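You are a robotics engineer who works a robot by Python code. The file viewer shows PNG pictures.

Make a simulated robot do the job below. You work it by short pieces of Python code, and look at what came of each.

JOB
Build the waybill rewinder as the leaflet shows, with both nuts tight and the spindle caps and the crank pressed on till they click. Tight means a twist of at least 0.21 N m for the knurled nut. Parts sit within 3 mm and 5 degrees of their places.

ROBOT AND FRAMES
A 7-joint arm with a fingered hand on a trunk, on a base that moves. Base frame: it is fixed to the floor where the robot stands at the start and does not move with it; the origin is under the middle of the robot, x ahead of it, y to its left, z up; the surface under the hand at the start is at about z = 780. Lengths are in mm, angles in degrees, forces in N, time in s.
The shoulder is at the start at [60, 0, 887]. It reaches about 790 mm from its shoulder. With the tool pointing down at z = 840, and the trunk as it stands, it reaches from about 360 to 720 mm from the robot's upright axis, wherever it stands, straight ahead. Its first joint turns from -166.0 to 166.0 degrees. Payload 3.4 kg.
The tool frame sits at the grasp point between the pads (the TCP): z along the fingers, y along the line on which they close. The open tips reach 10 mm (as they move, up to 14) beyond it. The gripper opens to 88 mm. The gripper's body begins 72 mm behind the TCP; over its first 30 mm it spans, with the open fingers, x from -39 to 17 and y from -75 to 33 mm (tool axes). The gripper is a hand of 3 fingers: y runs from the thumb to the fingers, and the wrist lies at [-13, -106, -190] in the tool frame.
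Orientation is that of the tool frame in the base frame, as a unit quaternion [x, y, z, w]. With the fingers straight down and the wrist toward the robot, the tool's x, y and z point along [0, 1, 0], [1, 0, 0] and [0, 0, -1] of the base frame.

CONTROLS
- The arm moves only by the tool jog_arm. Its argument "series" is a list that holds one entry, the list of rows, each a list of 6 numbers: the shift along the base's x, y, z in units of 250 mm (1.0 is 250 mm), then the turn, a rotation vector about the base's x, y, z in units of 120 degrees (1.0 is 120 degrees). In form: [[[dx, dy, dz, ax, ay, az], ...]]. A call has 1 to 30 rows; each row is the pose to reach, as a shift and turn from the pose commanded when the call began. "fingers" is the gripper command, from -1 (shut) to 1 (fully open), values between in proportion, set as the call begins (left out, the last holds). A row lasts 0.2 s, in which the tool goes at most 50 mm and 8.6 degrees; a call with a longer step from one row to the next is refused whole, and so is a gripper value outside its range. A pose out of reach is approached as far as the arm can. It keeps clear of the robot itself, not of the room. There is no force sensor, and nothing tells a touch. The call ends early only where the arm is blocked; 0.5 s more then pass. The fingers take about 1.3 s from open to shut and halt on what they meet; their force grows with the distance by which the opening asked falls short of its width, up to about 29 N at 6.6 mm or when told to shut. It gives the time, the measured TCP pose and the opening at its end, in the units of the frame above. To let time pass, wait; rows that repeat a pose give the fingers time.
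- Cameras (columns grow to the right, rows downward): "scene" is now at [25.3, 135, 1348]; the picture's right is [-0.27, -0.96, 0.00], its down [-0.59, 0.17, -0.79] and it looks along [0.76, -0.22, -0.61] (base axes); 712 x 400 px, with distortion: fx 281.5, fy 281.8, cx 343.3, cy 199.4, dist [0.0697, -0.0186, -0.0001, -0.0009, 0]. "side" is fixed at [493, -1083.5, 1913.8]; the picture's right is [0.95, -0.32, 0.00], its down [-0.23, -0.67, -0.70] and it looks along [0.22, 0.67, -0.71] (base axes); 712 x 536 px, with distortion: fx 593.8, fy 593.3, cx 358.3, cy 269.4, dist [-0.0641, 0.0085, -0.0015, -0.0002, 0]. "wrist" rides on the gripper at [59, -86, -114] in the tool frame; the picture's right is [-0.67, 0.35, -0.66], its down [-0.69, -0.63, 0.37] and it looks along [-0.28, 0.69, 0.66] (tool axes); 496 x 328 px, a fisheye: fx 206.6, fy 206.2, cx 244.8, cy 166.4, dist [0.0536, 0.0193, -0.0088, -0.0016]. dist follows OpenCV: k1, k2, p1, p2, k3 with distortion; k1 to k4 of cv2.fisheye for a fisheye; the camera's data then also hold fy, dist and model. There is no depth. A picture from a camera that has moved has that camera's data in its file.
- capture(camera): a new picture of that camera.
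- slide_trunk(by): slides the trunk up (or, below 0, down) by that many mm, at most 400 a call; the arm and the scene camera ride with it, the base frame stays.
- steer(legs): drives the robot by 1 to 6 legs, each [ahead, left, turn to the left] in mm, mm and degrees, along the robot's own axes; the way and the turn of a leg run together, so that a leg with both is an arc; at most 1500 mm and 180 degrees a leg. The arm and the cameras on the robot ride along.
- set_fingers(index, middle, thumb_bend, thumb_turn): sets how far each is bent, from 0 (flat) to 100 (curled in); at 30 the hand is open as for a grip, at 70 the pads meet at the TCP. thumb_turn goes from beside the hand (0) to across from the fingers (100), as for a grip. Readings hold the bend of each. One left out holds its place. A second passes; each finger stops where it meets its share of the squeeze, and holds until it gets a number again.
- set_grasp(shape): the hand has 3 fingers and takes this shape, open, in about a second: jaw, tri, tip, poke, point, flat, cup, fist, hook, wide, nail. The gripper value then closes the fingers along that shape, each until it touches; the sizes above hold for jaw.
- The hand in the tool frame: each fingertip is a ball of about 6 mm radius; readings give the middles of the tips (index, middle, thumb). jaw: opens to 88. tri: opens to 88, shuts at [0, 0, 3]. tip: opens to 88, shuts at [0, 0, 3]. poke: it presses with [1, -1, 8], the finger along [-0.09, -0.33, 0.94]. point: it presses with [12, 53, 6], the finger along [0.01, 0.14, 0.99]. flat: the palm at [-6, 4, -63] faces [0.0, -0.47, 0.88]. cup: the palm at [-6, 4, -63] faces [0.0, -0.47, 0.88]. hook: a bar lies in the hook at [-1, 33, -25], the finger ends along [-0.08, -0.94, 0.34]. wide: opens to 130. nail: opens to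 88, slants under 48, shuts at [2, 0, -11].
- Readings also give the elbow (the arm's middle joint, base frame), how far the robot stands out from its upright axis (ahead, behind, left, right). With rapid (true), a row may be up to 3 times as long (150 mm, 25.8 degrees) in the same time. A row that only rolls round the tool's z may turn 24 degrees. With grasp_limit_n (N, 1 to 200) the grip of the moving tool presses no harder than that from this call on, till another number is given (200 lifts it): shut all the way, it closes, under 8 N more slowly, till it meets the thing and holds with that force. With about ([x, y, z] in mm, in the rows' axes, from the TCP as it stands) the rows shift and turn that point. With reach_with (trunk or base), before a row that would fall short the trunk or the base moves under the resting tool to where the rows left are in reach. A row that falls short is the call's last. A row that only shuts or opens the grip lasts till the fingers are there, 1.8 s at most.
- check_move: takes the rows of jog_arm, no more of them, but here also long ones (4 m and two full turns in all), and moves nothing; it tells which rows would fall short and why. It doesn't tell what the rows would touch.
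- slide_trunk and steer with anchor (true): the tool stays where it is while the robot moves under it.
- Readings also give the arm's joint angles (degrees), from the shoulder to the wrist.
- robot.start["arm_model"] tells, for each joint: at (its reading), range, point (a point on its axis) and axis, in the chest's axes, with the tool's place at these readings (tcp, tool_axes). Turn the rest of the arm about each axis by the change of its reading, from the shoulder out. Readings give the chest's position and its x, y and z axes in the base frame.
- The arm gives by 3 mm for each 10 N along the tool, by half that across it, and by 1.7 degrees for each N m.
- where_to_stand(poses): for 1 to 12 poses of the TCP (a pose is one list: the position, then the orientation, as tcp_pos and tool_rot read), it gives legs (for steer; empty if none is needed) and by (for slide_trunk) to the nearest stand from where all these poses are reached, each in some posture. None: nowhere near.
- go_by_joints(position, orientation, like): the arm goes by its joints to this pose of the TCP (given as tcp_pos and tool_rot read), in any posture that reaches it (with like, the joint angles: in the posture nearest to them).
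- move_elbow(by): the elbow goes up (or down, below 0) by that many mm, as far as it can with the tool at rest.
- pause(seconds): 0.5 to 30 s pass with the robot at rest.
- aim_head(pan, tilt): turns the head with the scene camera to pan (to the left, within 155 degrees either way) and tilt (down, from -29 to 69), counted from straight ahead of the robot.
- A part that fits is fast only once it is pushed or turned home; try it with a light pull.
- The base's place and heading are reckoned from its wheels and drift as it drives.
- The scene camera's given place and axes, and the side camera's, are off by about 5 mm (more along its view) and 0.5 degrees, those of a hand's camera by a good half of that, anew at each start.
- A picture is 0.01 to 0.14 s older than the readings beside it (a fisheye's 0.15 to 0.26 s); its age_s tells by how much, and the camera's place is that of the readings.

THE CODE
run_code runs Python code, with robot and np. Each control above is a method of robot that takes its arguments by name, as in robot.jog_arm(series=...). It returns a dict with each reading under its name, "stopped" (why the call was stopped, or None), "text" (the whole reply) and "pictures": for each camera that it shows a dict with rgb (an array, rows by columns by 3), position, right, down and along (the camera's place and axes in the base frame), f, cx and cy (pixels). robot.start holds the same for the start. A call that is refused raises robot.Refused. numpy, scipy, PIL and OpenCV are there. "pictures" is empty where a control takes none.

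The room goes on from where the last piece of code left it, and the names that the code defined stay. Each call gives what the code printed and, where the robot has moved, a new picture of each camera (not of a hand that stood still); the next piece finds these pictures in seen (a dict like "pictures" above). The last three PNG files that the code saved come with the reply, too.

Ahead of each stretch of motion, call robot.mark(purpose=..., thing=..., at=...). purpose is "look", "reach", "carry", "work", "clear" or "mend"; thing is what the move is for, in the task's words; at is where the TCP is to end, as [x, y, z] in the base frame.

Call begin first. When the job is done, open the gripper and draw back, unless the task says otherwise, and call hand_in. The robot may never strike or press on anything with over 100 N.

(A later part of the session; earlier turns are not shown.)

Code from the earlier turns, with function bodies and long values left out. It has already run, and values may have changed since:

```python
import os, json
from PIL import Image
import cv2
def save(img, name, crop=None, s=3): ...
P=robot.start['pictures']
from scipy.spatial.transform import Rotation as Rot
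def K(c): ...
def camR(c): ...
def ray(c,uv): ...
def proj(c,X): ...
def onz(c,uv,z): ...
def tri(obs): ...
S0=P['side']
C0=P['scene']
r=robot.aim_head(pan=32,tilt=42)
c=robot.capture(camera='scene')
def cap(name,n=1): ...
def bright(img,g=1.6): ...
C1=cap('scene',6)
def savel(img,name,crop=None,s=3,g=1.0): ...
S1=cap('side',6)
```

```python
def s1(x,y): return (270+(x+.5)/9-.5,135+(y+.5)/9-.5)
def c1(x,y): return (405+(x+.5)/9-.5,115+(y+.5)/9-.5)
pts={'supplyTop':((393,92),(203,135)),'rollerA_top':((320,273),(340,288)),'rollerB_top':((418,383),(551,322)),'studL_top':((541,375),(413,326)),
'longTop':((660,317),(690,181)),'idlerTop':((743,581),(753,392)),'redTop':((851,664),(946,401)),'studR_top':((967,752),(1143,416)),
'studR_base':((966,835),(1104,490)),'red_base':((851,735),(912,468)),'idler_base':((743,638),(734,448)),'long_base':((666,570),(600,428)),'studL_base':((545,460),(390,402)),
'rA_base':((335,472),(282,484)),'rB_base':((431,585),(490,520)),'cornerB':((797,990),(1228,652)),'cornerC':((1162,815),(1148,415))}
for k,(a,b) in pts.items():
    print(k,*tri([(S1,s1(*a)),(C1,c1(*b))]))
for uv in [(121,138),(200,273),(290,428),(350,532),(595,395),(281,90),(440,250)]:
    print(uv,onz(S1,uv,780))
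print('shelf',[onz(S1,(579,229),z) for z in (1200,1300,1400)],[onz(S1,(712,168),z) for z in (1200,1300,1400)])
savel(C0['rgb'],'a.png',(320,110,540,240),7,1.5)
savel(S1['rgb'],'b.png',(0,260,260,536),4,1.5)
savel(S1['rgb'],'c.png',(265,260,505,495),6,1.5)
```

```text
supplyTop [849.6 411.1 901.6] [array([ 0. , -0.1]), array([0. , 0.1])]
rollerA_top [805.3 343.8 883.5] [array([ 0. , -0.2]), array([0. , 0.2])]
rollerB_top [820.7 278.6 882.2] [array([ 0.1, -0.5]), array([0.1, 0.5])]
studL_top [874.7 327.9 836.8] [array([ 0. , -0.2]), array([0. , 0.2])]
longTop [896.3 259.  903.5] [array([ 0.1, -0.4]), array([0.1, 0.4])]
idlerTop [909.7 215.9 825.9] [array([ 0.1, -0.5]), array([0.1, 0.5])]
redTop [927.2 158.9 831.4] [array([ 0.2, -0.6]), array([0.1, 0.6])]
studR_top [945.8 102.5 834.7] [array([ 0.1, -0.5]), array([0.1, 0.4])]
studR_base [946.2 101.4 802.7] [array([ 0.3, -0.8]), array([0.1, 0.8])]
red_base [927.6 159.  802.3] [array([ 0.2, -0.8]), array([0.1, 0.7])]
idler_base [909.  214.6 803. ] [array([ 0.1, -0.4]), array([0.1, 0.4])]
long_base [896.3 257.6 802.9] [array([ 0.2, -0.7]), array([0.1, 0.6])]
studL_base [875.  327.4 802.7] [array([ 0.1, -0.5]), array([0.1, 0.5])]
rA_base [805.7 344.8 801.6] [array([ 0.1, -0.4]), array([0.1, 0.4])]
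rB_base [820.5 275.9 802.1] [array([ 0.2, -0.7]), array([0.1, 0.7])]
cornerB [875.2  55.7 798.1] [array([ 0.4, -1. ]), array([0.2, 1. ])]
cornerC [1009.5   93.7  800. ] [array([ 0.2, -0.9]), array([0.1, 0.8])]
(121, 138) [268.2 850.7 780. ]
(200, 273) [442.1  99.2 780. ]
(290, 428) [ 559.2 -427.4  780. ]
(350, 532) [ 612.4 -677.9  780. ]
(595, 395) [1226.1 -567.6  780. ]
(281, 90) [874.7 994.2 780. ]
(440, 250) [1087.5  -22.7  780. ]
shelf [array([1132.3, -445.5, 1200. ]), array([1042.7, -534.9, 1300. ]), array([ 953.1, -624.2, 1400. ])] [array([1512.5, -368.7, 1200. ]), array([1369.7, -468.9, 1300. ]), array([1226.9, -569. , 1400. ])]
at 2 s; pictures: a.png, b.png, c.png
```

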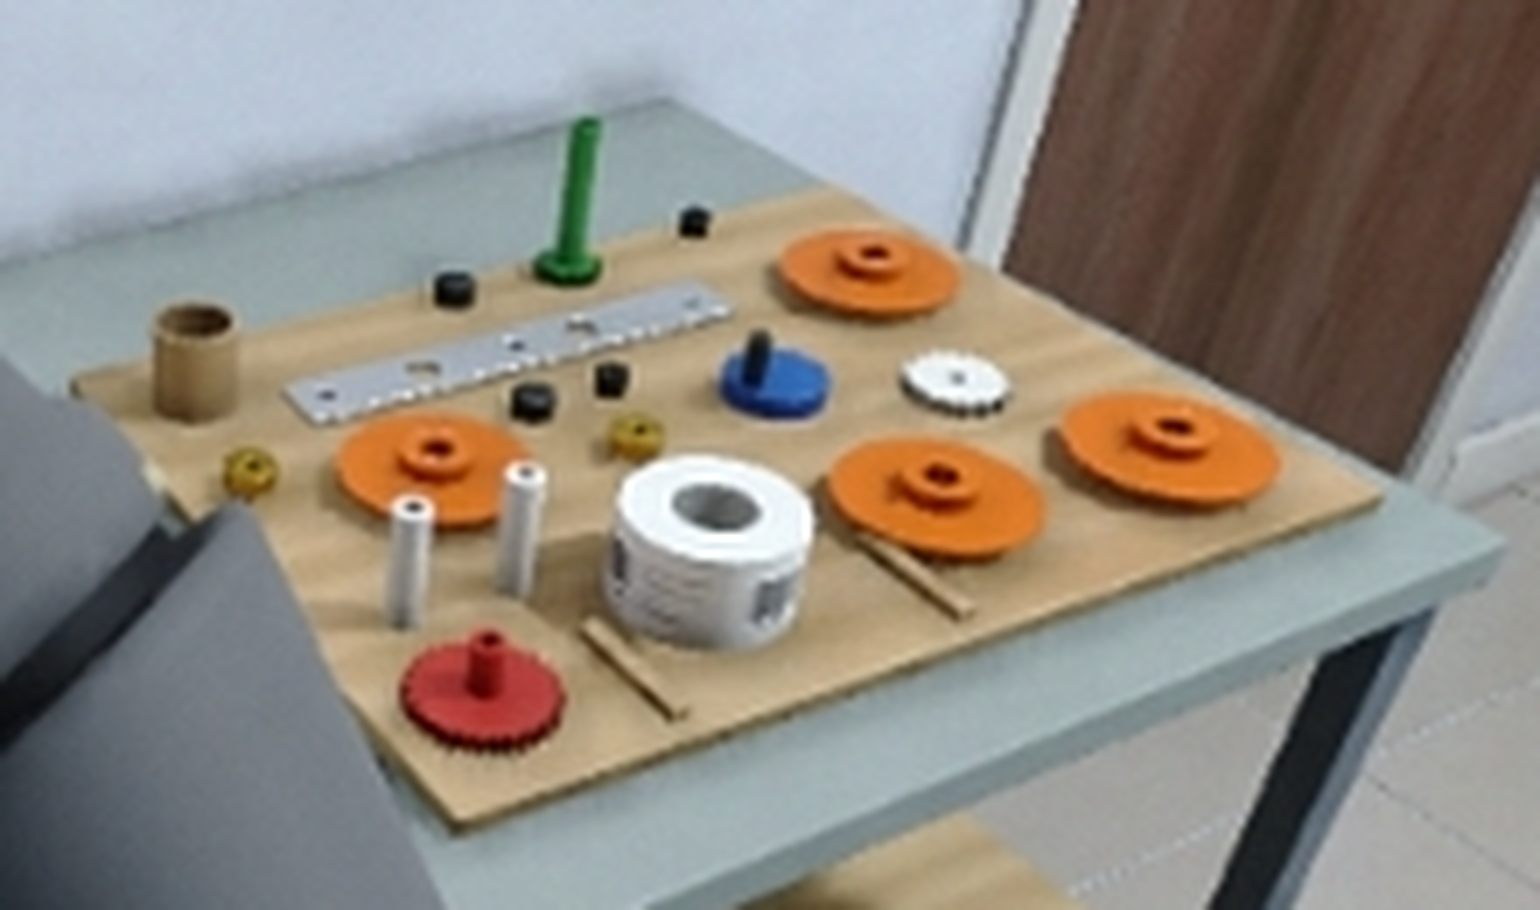

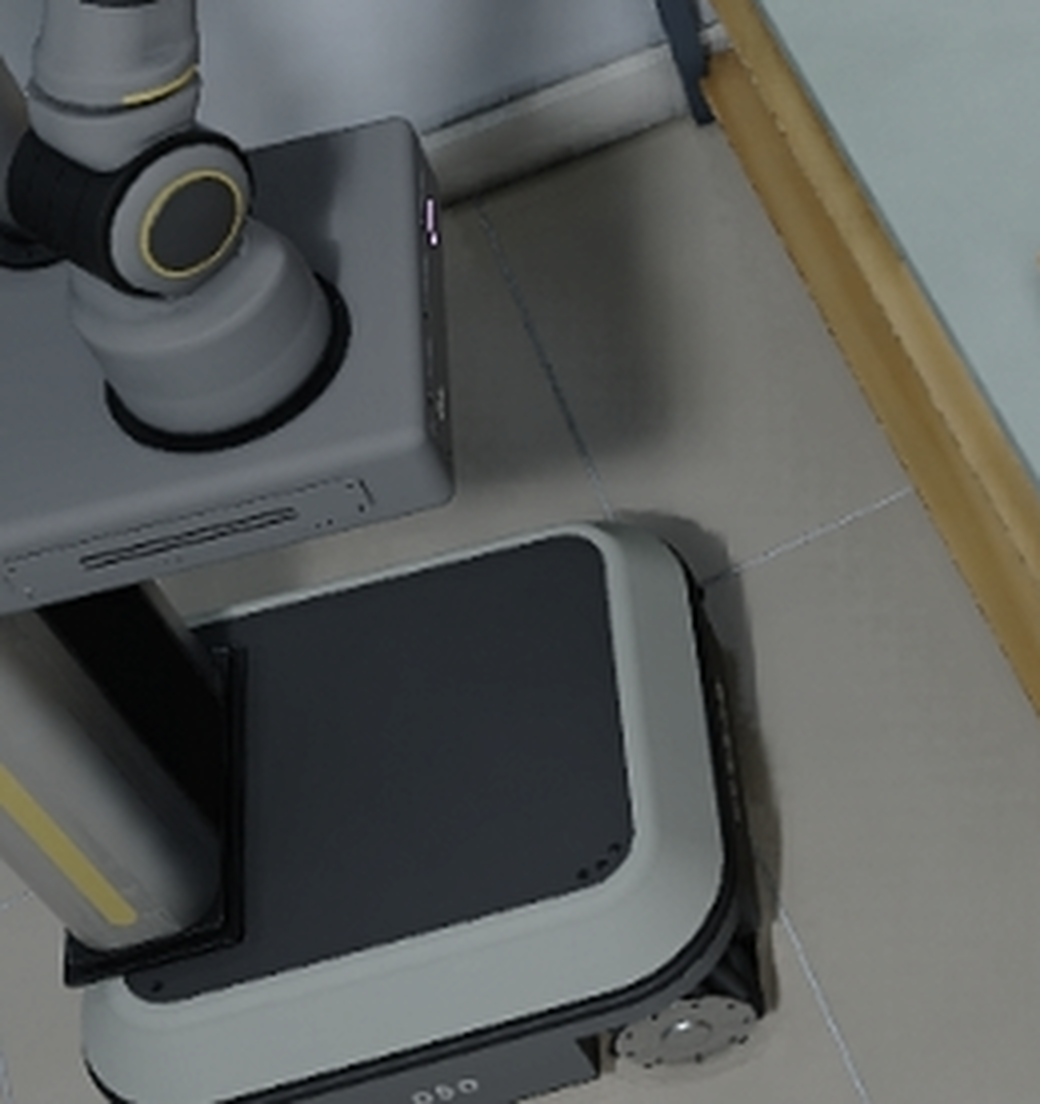

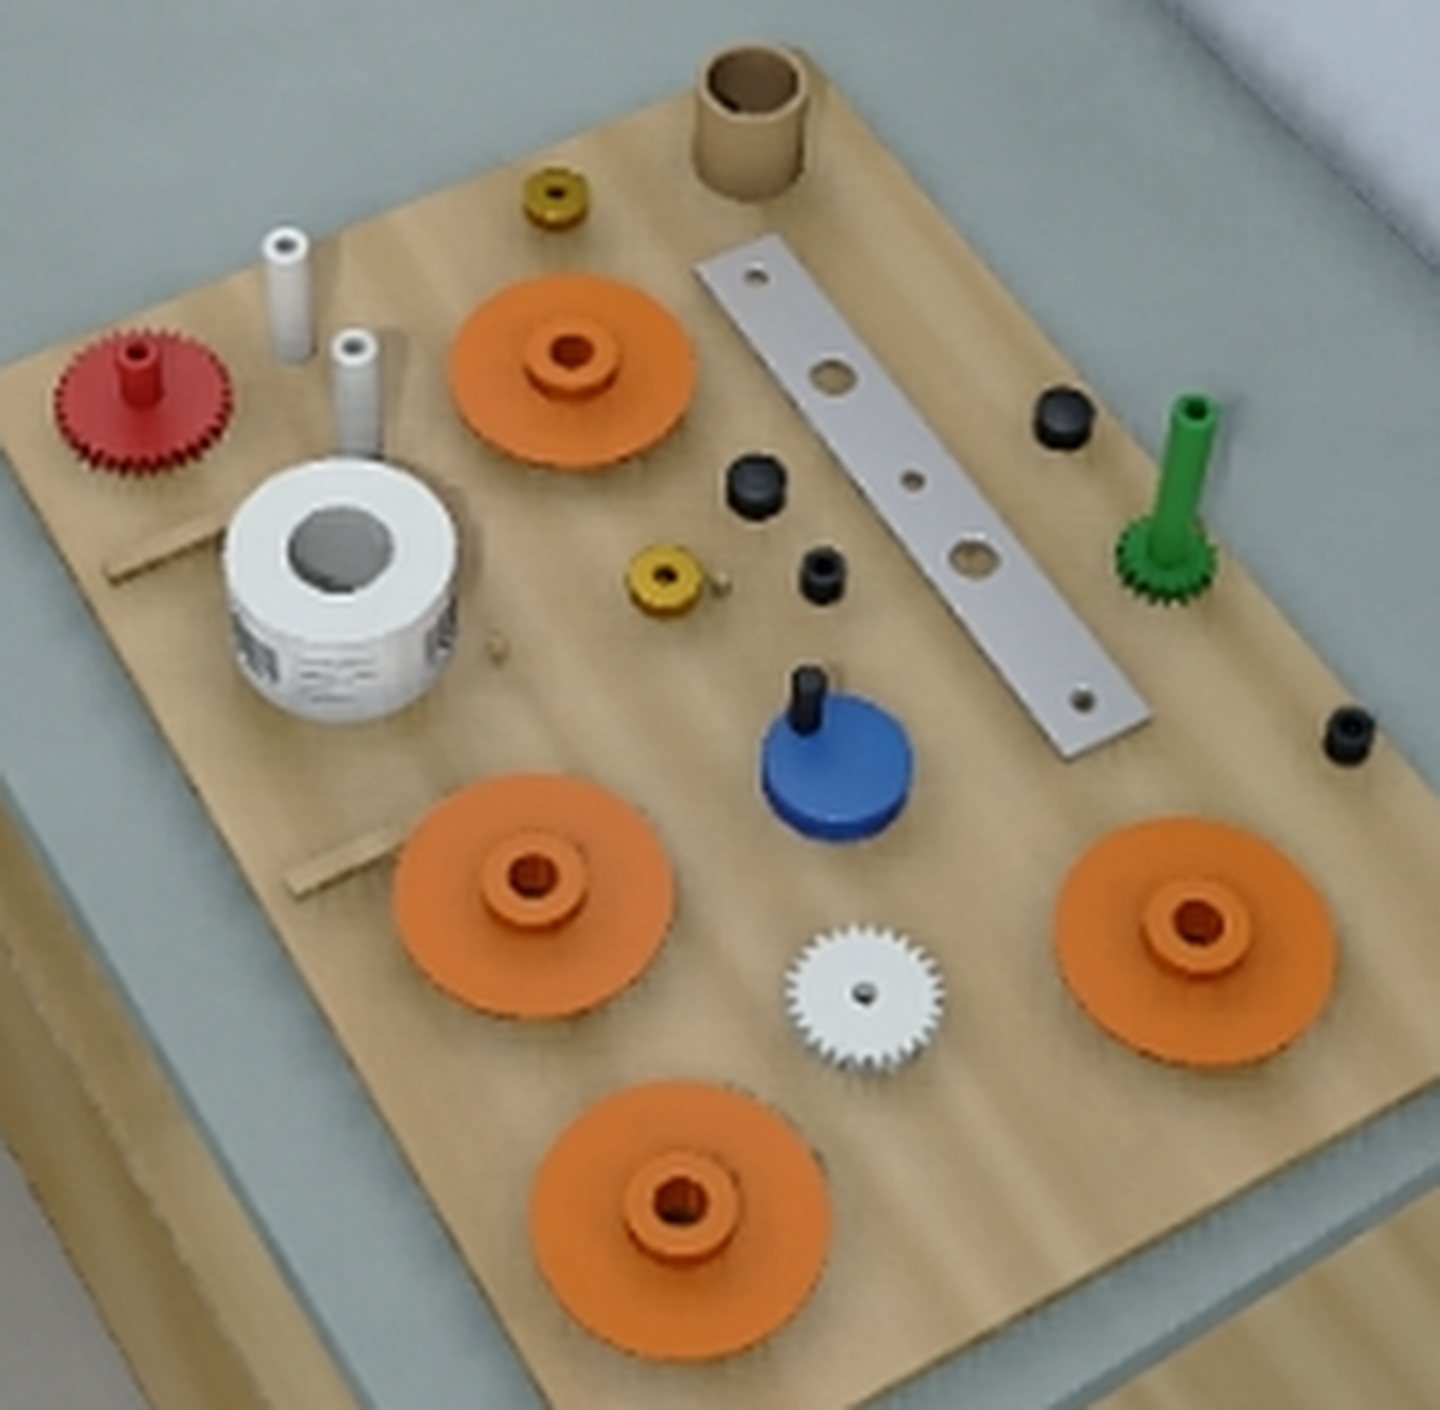

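```python
def sb(x,y): return ((x+.5)/4-.5,260+(y+.5)/4-.5)
print('platform top FL,FR',onz(S1,sb(408,120),734),onz(S1,sb(445,440),734))
print('platform bottom FR',[onz(S1,sb(452,497),z) for z in (600,630,660)])
print('base top',[ (onz(S1,sb(690,570),z),onz(S1,sb(722,880),z)) for z in (150,200,250)])
print('base bumper',[ (onz(S1,sb(705,590),z),onz(S1,sb(760,880),z)) for z in (50,100,150)])
print('wheel',[onz(S1,sb(685,1035),z) for z in (50,75)])
n=np.array([np.cos(np.radians(12.7)),np.sin(np.radians(12.7)),0])
for nm,uv in [('leg foot',sb(705,122))]:
    print(nm,onz(S1,uv,0),onz(S1,uv,0)@n)
print('leg foot scene',onz(C1,(262,331),0),onz(C1,(262,331),0)@n, tri([(S1,sb(705,122)),(C1,(262,331))]))
print('shelf corner low',tri([(S1,sb(705,85)),(C1,(262,314))]))
print('shelf corner up',tri([(S1,(156,218)),(C1,(245,274))]))
print('table corner',tri([(S1,(121,138)),(C1,(198,211))]))
def s2(x,y): return (265+(x+.5)/6-.5,260+(y+.5)/6-.5)
def c0(x,y): return (320+(x+.5)/7-.5,110+(y+.5)/7-.5)
pp={'red_top':((138,352),(489,640)),'rol1':((286,245),(413,508)),'rol2':((353,346),(526,470)),'nut1':((556,193),(253,464)),'nut2':((665,575),(638,428)),
'core':((753,80),(194,320)),'fl1':((571,351),(436,448)),'fl2':((533,875),(940,474)),'fl3':((680,1201),(1175,427)),'fl4':((1196,921),(874,253)),'roll':((340,548),(717,506)),
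'white':((863,993),(958,377)),'green':((1195,409),(589,122)),'cap1':((757,477),(534,393)),'cap2':((1064,408),(455,280)),'sp1':((823,565),(612,370)),'sp2':((1352,723),(696,213)),
'knob':((809,675),(760,336)),'b1':((756,273),(326,394)),'b2':((833,375),(424,367)),'b3':((912,479),(517,344)),'b4':((973,557),(582,327)),'b5':((1082,699),(692,303))}
rough={}
for k,(a,b) in pp.items():
    X,e=tri([(S1,s2(*a)),(C0,c0(*b))]); rough[k]=X; print(k,X,e,round(X@n-450))
q=Rot.from_euler('z',12.7,degrees=True)*Rot.from_quat([.7071,.7071,0,0])
for p in ([850,411,900],[946,102,820],[946,102,950]):
    print(p,robot.where_to_stand(poses=[p+list(q.as_quat())])['text'])
savel(C1['rgb'],'a.png',(190,190,560,400),4,2)
```

```text
platform top FL,FR [173.2 169.1 734. ] [ 186.7 -113.1  734. ]
platform bottom FR [array([154.4, -51.7, 600. ]), array([162.1, -75.2, 630. ]), array([169.9, -98.8, 660. ])]
base top [(array([233.1, 160.5, 150. ]), array([ 224.2, -132.9,  150. ])), (array([240.5, 125.2, 200. ]), array([ 231.8, -159.8,  200. ])), (array([247.8,  89.9, 250. ]), array([ 239.4, -186.8,  250. ]))]
base bumper [(array([229. , 205.5,  50. ]), array([239.1, -88.6,  50. ])), (array([236.1, 170.9, 100. ]), array([ 245.9, -115.3,  100. ])), (array([243.1, 136.3, 150. ]), array([ 252.7, -142. ,  150. ]))]
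wheel [array([ 164.1, -201.1,   50. ]), array([ 168.6, -213. ,   75. ])]
leg foot [290.5 840.6   0. ] 468.21656768764933
leg foot scene [306.6 828.9   0. ] 481.30981143396764 (array([296.5, 811.8,  31.7]), [array([ 0.5, -0.6]), array([-0.1,  0.9])])
shelf corner low (array([321.6, 822.7,  93.2]), [array([ 3. , -4.3]), array([-0.4,  5.4])])
shelf corner up (array([313.4, 804.9, 451.2]), [array([ 1.3, -2.5]), array([0. , 3.1])])
table corner (array([273.1, 824.9, 799.4]), [array([ 0.2, -1.2]), array([0.4, 1.5])])
red_top [ 620.8 -174.8  834.6] [array([-0.1,  0.2]), array([-0.1, -0.1])] 117
rol1 [ 685.8 -163.4  861.9] [array([-0.2,  0.4]), array([-0.2, -0.2])] 183
rol2 [ 696.8 -222.1  863.5] [array([-0.,  0.]), array([-0., -0.])] 181
nut1 [ 808.9 -130.2  814.4] [array([-0.3,  0.6]), array([-0.3, -0.3])] 310
nut2 [ 786.6 -328.9  814.1] [array([-0.2,  0.3]), array([-0.1, -0.1])] 245
core [ 897.3 -125.4  848.7] [array([-0.2,  0.6]), array([-0.3, -0.3])] 398
fl1 [ 786.2 -218.4  821.6] [array([-0.1,  0.2]), array([-0.1, -0.1])] 269
fl2 [ 697.  -441.8  821.7] [array([-0.,  0.]), array([-0., -0.])] 133
fl3 [ 703.7 -575.3  821.5] [array([-0.2,  0.3]), array([-0.2, -0.1])] 110
fl4 [ 909.5 -534.9  822.5] [array([-0.2,  0.5]), array([-0.2, -0.2])] 320
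roll [ 667.4 -302.8  848.8] [array([-0.1,  0.2]), array([-0.1, -0.1])] 134
white [ 792.6 -516.7  809.6] [array([-0.2,  0.3]), array([-0.1, -0.1])] 210
green [ 973.6 -377.2  894.9] [array([-0.3,  0.8]), array([-0.3, -0.4])] 417
cap1 [ 836.9 -294.5  811.6] [array([-0.2,  0.4]), array([-0.2, -0.2])] 302
cap2 [ 964.1 -301.9  812.4] [array([-0.2,  0.5]), array([-0.2, -0.2])] 424
sp1 [ 845.4 -343.   812.8] [array([-0.2,  0.4]), array([-0.2, -0.2])] 299
sp2 [1003.1 -473.6  812.9] [array([-0.3,  0.7]), array([-0.3, -0.3])] 424
knob [ 813.5 -406.3  840.7] [array([-0.3,  0.5]), array([-0.2, -0.2])] 254
b1 [ 875.  -192.2  806.6] [array([-0.3,  0.7]), array([-0.3, -0.4])] 361
b2 [ 885.6 -252.4  806.8] [array([-0.2,  0.4]), array([-0.2, -0.2])] 358
b3 [ 895.7 -311.2  806.4] [array([-0.2,  0.4]), array([-0.2, -0.2])] 355
b4 [ 903.5 -353.7  806.2] [array([-0.2,  0.4]), array([-0.2, -0.2])] 354
b5 [ 916.  -427.   804.5] [array([-0.4,  0.9]), array([-0.4, -0.4])] 350
[850, 411, 900] legs: None
by: None
[946, 102, 820] legs: None
by: None
[946, 102, 950] legs: None
by: None
at 2 s; pictures: scene, wrist, side, a.png
```

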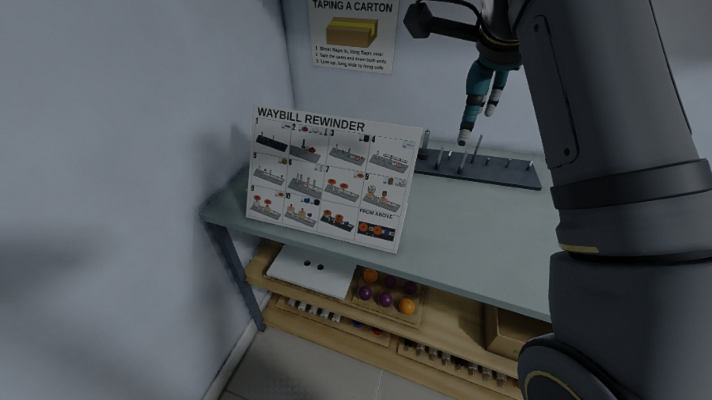

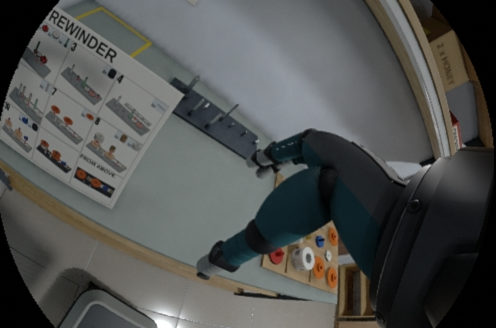

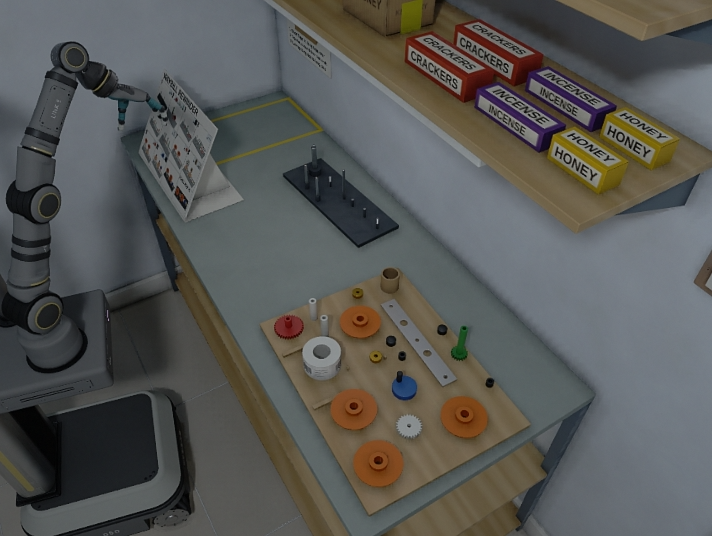

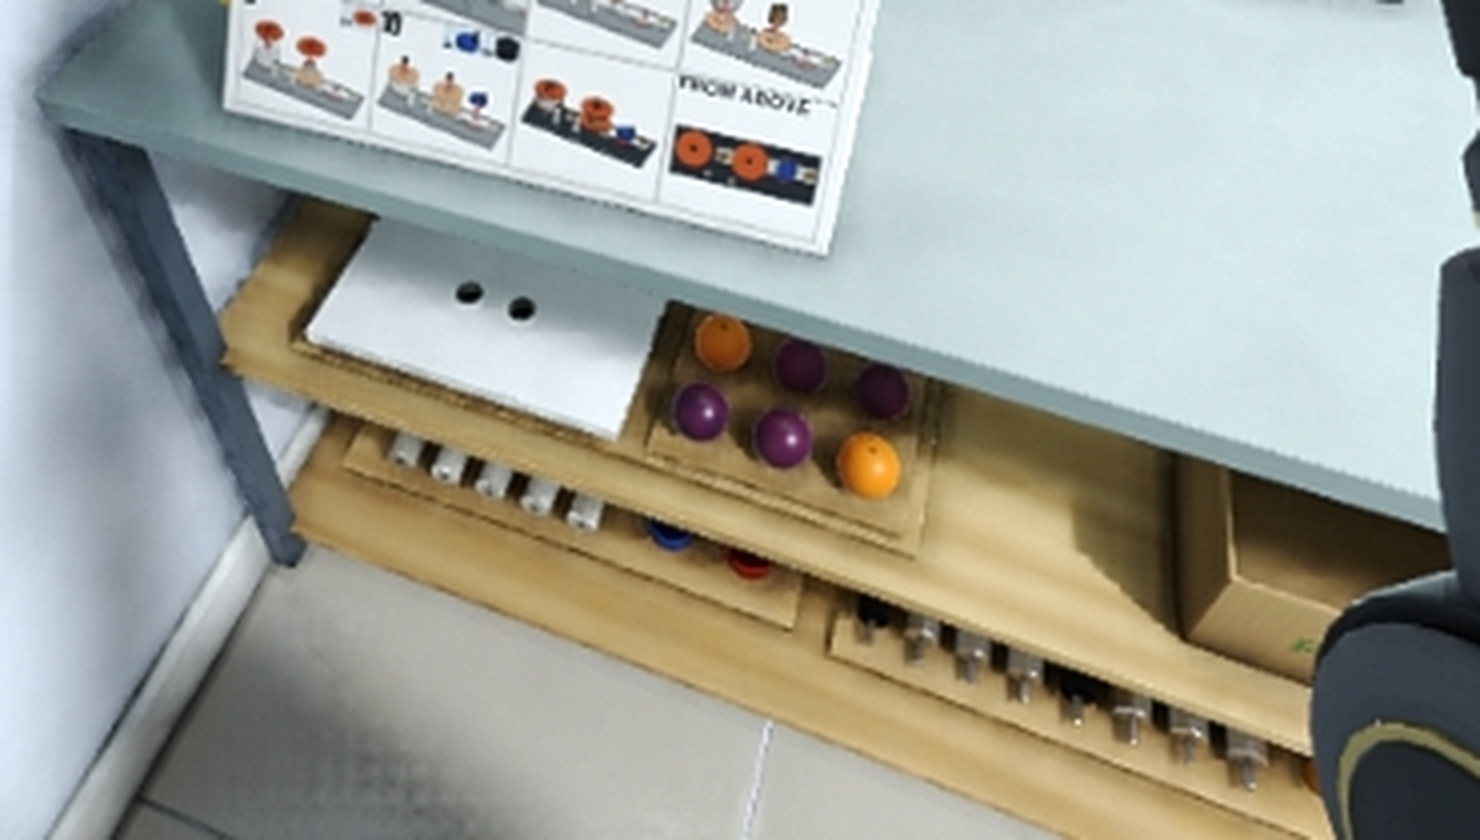

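```python
import time
AM=robot.start['arm_model']
A_at=np.array(AM['at']);A_pt=np.array(AM['point']);A_ax=np.array(AM['axis']);A_ax/=np.linalg.norm(A_ax,axis=1)[:,None]
A_rng=np.array(AM['range']);A_tcp=np.array(AM['tcp']);A_R=np.array(AM['tool_axes']).T
def fk(q,full=False):
    R=np.eye(3);t=np.zeros(3);pts=[]
    for i in range(7):
        pts.append(R@A_pt[i]+t)
        Ri=Rot.from_rotvec(A_ax[i]*np.radians(q[i]-A_at[i])).as_matrix()
        t=t+R@(A_pt[i]-Ri@A_pt[i]);R=R@Ri
    if full: return R@A_tcp+t,R@A_R,np.array(pts)
    return R@A_tcp+t,R@A_R
for q4 in (2,10,20,30,40):
    p,R,pts=fk([0,70,0,q4,0,60,0],True); print(q4,np.linalg.norm(pts[5]-pts[1]),pts[3],pts[5],p)
print(fk([0,0,0,0,0,0,0],True))
R0=Rot.from_quat([.70711,.70711,0,0])
def Rz(a): return Rot.from_euler('z',a,degrees=True)
def Rtool(yaw,tilt=0,roll=0): return Rz(yaw)*Rot.from_euler('y',-tilt,degrees=True)*Rot.from_euler('x',roll,degrees=True)*R0
for p in ([620,-175,830],[850,411,900],[896,259,900],[927,159,830],[946,102,820],[805,344,860],[973,-377,880],[1003,-473,810]):
  for tl in (0,10,20,30):
    t=robot.where_to_stand(poses=[p+list(Rtool(12.7,tl).as_quat())])
    print(p,tl,t.get('legs'),t.get('by'))
```

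```text
2 572.1398163907078 [316.8  -0.9  57.1] [601.7  -1.1 185.5] [741.8  11.7  19.3]
10 574.8413079313289 [316.8  -0.9  57.1] [616.9  -1.1 144.6] [732.4  11.8 -39.5]
20 574.3094403258629 [316.8  -0.9  57.1] [627.5  -1.   91.2] [ 709.4   11.9 -110.2]
30 569.4399803884554 [316.8  -0.9  57.1] [628.7  -1.   36.7] [ 674.3   11.9 -175.8]
40 560.2708523854911 [316.8  -0.9  57.1] [620.4  -0.9 -17.1] [ 628.5   12.  -234.4]
(array([ 90.5,  11.1, 786.7]), array([[ 0. , -0.8,  0.6],
       [ 1. , -0. , -0. ],
       [ 0. ,  0.6,  0.8]]), array([[  60.3,   -0.7, -153.2],
       [  60.4,   -0.8,    0.3],
       [  60.4,   -0.9,   78.4],
       [  94.8,   -1.1,  260.6],
       [  60.6,   -1.2,  360.1],
       [  60.7,   -1.4,  571.3],
       [  60.7,   -1.4,  641.3]]))
[620, -175, 830] 0 [[75.0, 0.0, 0.0]] 0.0
[620, -175, 830] 10 [[75.0, 0.0, 0.0]] 0.0
[620, -175, 830] 20 [] 100.0
[620, -175, 830] 30 [] 0.0
[850, 411, 900] 0 None None
[850, 411, 900] 10 [[150.0, 225.0, 0.0], [0.0, 0.0, 15.0]] 200.0
[850, 411, 900] 20 [[150.0, 225.0, 0.0], [0.0, 0.0, 15.0]] 100.0
[850, 411, 900] 30 [[150.0, 225.0, 0.0], [0.0, 0.0, 15.0]] 100.0
[896, 259, 900] 0 None None
[896, 259, 900] 10 None None
[896, 259, 900] 20 [[225.0, -75.0, 0.0], [0.0, 0.0, 15.0]] 100.0
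[896, 259, 900] 30 [[150.0, 75.0, 0.0]] 100.0
[927, 159, 830] 0 None None
[927, 159, 830] 10 [[225.0, -75.0, 0.0], [0.0, 0.0, 15.0]] 100.0
[927, 159, 830] 20 [[225.0, -75.0, 0.0], [0.0, 0.0, 15.0]] 100.0
[927, 159, 830] 30 [[225.0, -75.0, 0.0], [0.0, 0.0, 15.0]] 0.0
[946, 102, 820] 0 None None
[946, 102, 820] 10 [[225.0, -75.0, 0.0], [0.0, 0.0, 15.0]] 100.0
[946, 102, 820] 20 [[225.0, -75.0, 0.0], [0.0, 0.0, 15.0]] 100.0
[946, 102, 820] 30 [[225.0, -75.0, 0.0], [0.0, 0.0, 15.0]] 0.0
[805, 344, 860] 0 [[150.0, 225.0, 0.0], [0.0, 0.0, 15.0]] 100.0
[805, 344, 860] 10 [[150.0, 225.0, 0.0], [0.0, 0.0, 15.0]] 100.0
[805, 344, 860] 20 [[150.0, 150.0, 0.0], [0.0, 0.0, 15.0]] 100.0
[805, 344, 860] 30 [[150.0, 75.0, 0.0]] 100.0
[973, -377, 880] 0 [[300.0, -450.0, 0.0], [0.0, 0.0, 15.0]] 200.0
[973, -377, 880] 10 [[300.0, -450.0, 0.0], [0.0, 0.0, 15.0]] 100.0
[973, -377, 880] 20 [[300.0, -450.0, 0.0], [0.0, 0.0, 15.0]] 100.0
[973, -377, 880] 30 [[300.0, -450.0, 0.0], [0.0, 0.0, 15.0]] 0.0
[1003, -473, 810] 0 [[900.0, -900.0, 0.0], [0.0, 0.0, 15.0]] 0.0
[1003, -473, 810] 10 [[375.0, -750.0, 0.0], [0.0, 0.0, 15.0]] 100.0
[1003, -473, 810] 20 [[375.0, -750.0, 0.0], [0.0, 0.0, 15.0]] 0.0
[1003, -473, 810] 30 [[300.0, -600.0, 0.0]] 0.0
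at 2 s; pictures: scene, wrist, side
```

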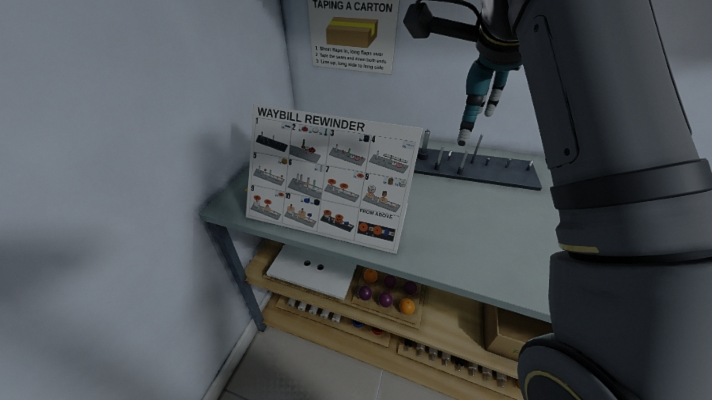

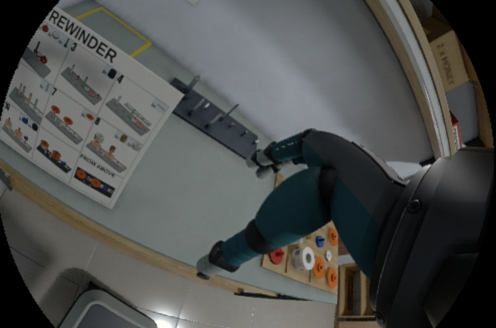

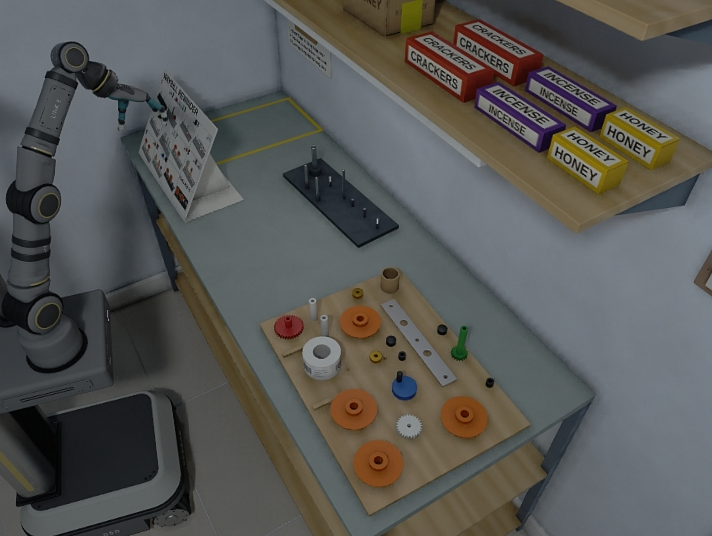

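```python
st=robot.start
p0=np.array([396.2,243.8,1163.0])
def row(p,R,pc,Rc): return list((np.array(p)-pc)/250)+list(np.degrees((R*Rc.inv()).as_rotvec())/120)
for x in (720,730,735,738,742):
    t=robot.check_move(series=[[row([500,13,900],R0,p0,R0),row([x,13,697],R0,p0,R0)]])
    print(x,{k:v for k,v in t.items() if k not in('pictures',)}['text'])
```

```text
720 every row is in reach
fingertips at the last pose, as now bent (base frame): [[770.0, 18.0, 696.0], [771.0, 4.0, 695.0], [671.0, 13.0, 697.0]]
730 every row is in reach
fingertips at the last pose, as now bent (base frame): [[780.0, 18.0, 696.0], [781.0, 4.0, 695.0], [681.0, 13.0, 697.0]]
735 every row is in reach
fingertips at the last pose, as now bent (base frame): [[785.0, 18.0, 696.0], [786.0, 4.0, 695.0], [686.0, 13.0, 697.0]]
738 every row is in reach
fingertips at the last pose, as now bent (base frame): [[788.0, 18.0, 696.0], [789.0, 4.0, 695.0], [689.0, 13.0, 697.0]]
742 every row is in reach
fingertips at the last pose, as now bent (base frame): [[792.0, 18.0, 696.0], [793.0, 4.0, 695.0], [693.0, 13.0, 697.0]]
at 2 s; pictures: scene, wrist, side
```

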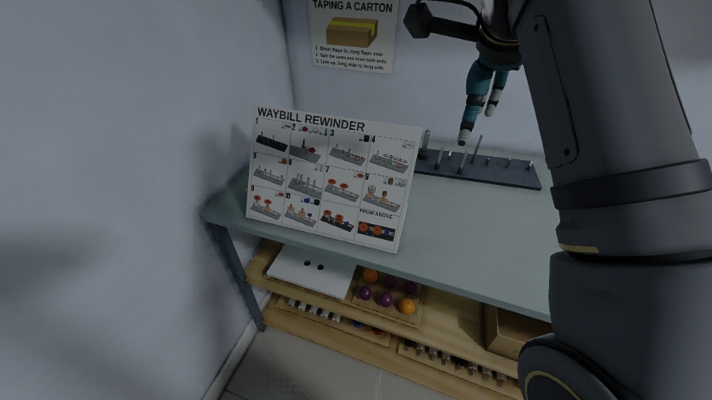

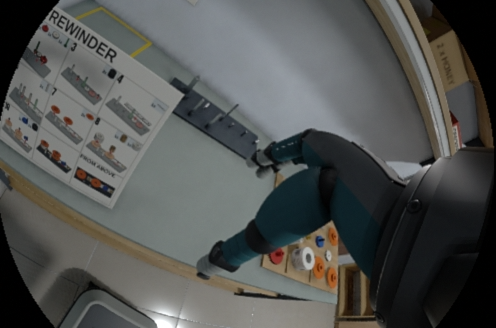

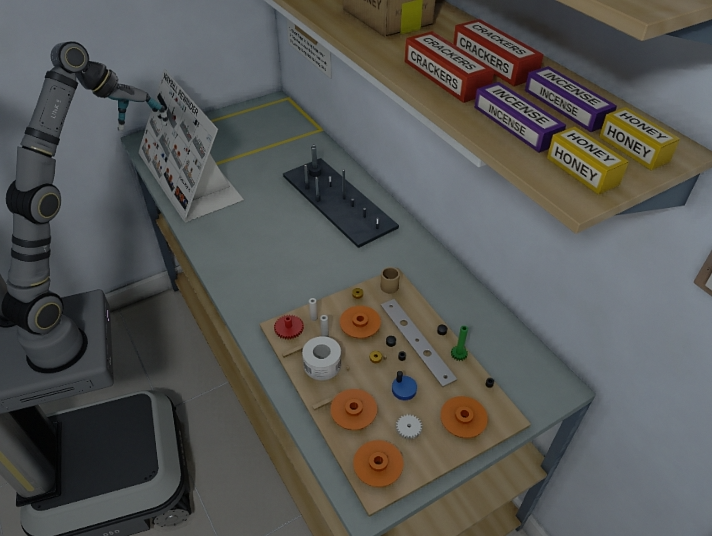

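```python
TH=12.7
n=np.array([np.cos(np.radians(TH)),np.sin(np.radians(TH)),0]);tt=np.array([-n[1],n[0],0])
def nu(p): p=np.array(p,float); return np.stack([p@n,p@tt,p[...,2]],-1)
def xy(N,U,z=0): return N*n+U*tt+np.array([0,0,z])
def bil(img,uv):
    uv=np.asarray(uv,np.float32); sh=uv.shape[:-1]
    from scipy.ndimage import map_coordinates
    f=uv.reshape(-1,2)
    if img.ndim==2: return map_coordinates(img.astype(float),[f[:,1],f[:,0]],order=1,mode='nearest').reshape(sh)
    return np.stack([map_coordinates(img[...,k].astype(float),[f[:,1],f[:,0]],order=1,mode='nearest') for k in range(3)],-1).reshape(sh+(3,))
im=S1['rgb'].astype(float); wood=im[...,0]-im[...,2]
E=[];T=[]
for y in range(300,530,15):
    xs=np.arange(int(177+(y-281)*0.5)-20,int(177+(y-281)*0.5)+70); w=wood[y,xs]
    i=np.argmax(w>24); j=i+np.argmax(w[i:]<10)
    E.append((xs[i]-.5,y));T.append((xs[j]-.5,y))
for z in (100,140,180): print(z,nu(onz(S1,np.array(E),z))[:,0])
print(nu(onz(S1,np.array(T),785))[:,:2].T)
# scene: lower shelf edge
def ca(x,y): return (190+(x+.5)/4-.5,190+(y+.5)/4-.5)
for z in (100,140,180): print(z,nu(onz(C1,np.array([ca(300,532),ca(700,705),ca(1030,838)]),z))[:,:2].T)
for z in (420,450,480): print(z,nu(onz(C1,np.array([ca(225,355),ca(800,575),ca(1300,745)]),z))[:,:2].T)
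print(nu(onz(C1,np.array([ca(37,97),ca(830,330),ca(1440,500)]),785))[:,:2].T)
```

```text
100 [468.7 468.8 468.8 472.1 471.9 471.6 471.3 471.  470.6 470.2 469.7 472.
 471.3 470.7 472.7 471.9]
140 [463.7 463.8 463.8 467.  466.8 466.6 466.3 465.9 465.6 465.1 464.7 466.9
 466.3 465.7 467.6 466.9]
180 [458.7 458.8 458.8 461.9 461.8 461.5 461.2 460.9 460.5 460.1 459.7 461.8
 461.3 460.6 462.5 461.8]
[[ 442.9  441.6  442.3  443.   441.6  442.2  442.7  443.2  441.8  442.2
   442.6  442.9  443.1  443.4  441.9  442.1]
 [-112.5 -170.1 -226.4 -280.1 -330.3 -379.6 -426.9 -472.3 -514.9 -556.9
  -597.4 -636.5 -674.2 -710.6 -744.8 -778.9]]
100 [[484.2 465.  464.4]
 [709.  248.5 -61.1]]
140 [[470.4 451.9 451.3]
 [692.5 246.8 -52.8]]
180 [[456.7 438.7 438.1]
 [676.  245.1 -44.5]]
420 [[ 494.1  473.6  481.3]
 [ 728.6  185.2 -168.8]]
450 [[ 479.9  460.   467.5]
 [ 711.3  185.6 -156.9]]
480 [[ 465.7  446.5  453.7]
 [ 693.9  186.  -145. ]]
[[454.  447.2 453.7]
 [754.2 201.9 -99.1]]
at 2 s; pictures: none, as the robot has not moved
```

```python
LOG=[]
def rd(r):
    global last
    last=r
    LOG.append({k:v for k,v in r.items() if k not in('pictures','text')})
    return r
def show(r=None):
    r=r or last
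    print('t',r['t'],'tcp',r['tcp_pos'],'rot',r['tool_rot'],'gap',r['finger_gap'],'bend',r['bend'],'\n  q',r['joint angles'],'base',r['robot x, y, heading'],'chest',r['chest position'],'stopped',r['stopped'])
tgt=xy(195,-40); d=tgt[:2]-np.array([-1.1,-2.0]); th=12.5
a=np.radians(-(0.2+th/2)); leg=np.array([[np.cos(a),-np.sin(a)],[np.sin(a),np.cos(a)]])@d
print(tgt,leg)
robot.mark(purpose='reach',thing='base plate',at=[532,329,1163])
r=rd(robot.steer(legs=[[float(leg[0]),float(leg[1]),th]])); show()
r=rd(robot.aim_head(pan=8,tilt=42)); print(r['text'])
C2=cap('scene',6); W2=cap('wrist',6); S2=cap('side',4)
```

```text
[199.    3.8   0. ] [199.5 -16.7]
t 3.4 tcp [539.5, 323.9, 1163.2] rot [0.631, 0.776, 0.0, 0.002] gap 87.5 bend [30.0, 30.0, 30.0, 97.0] 
  q [-42.3, 19.0, 5.7, 29.4, -28.9, 102.6, 33.4] base [203.2, 3.8, 11.7] chest [202.2, 4.2, 886.0] stopped None
t: 4.7
tcp_pos: [539.2, 323.7, 1163.3]
tool_rot: [0.631, 0.776, 0.0, 0.002]
finger_gap: 87.5
shape: jaw
bend: [30.0, 30.0, 30.0, 97.0]
fingertips: [[5.2, 49.4, 1.3], [-9.1, 50.2, 3.2], [0.0, -49.2, 1.1]]
joint angles: [-42.3, 19.0, 5.7, 29.4, -28.9, 102.6, 33.4]
elbow: [327.5, 112.7, 1123.0]
trunk travel left (down, up): [-360.0, 230.0]
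robot x, y, heading: [203.0, 3.8, 11.7]
stands out: [460.0, 276.0, 322.0, 262.0]
chest position: [201.9, 4.1, 886.0]
chest axes: [[0.9785, 0.2063, 0.0005], [-0.2063, 0.9785, -0.001], [-0.0006, 0.0008, 1.0]]
head pan, tilt: [8.0, 42.0]
at 5 s; pictures: scene, wrist, side
```

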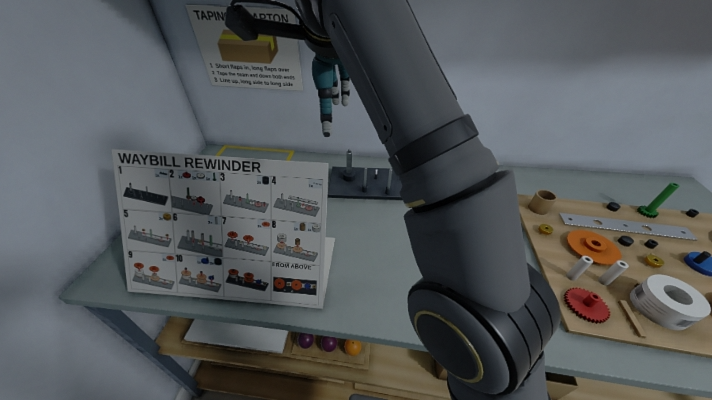

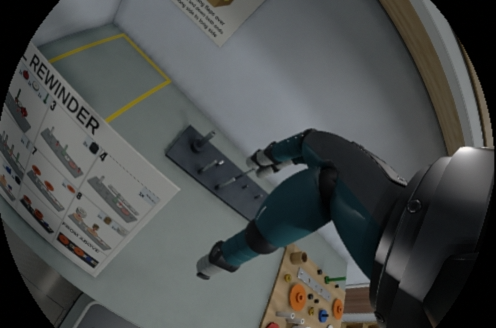

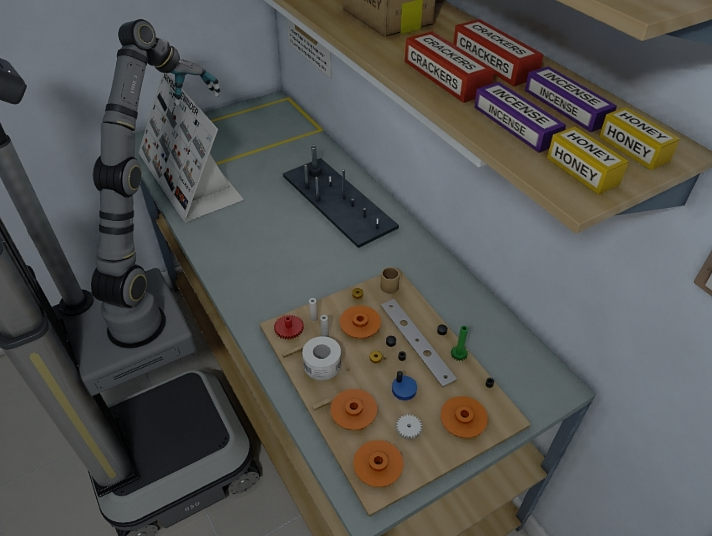

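```python
src=np.float32([[112.5,150],[328,163],[322,308],[127,292]]); 
def undist_pts(c,uv):
    d=ray(c,np.array(uv,float))@camR(c).T; return d[:,:2]/d[:,2:]
Wd,Hd=1600,1150
H=cv2.getPerspectiveTransform(np.float32([[0,0],[Wd,0],[Wd,Hd],[0,Hd]]),np.float32(undist_pts(C2,src)))
gx,gy=np.meshgrid(np.arange(Wd),np.arange(Hd)); g=np.stack([gx,gy,np.ones_like(gx)],-1).reshape(-1,3)@H.T
X=(g/g[:,2:])@camR(C2)*100+C2['position']; uv=proj(C2,X).reshape(Hd,Wd,2).astype(np.float32)
Image.fromarray(cv2.remap(bright(C2['rgb'],1.8),uv[...,0],uv[...,1],cv2.INTER_LANCZOS4)).save('a.png')
savel(S2['rgb'],'b.png',(140,330,320,530),6,2.0)
savel(C2['rgb'],'c.png',(510,175,712,345),7,1.5)
```

```text
at 5 s; pictures: a.png, b.png, c.png
```

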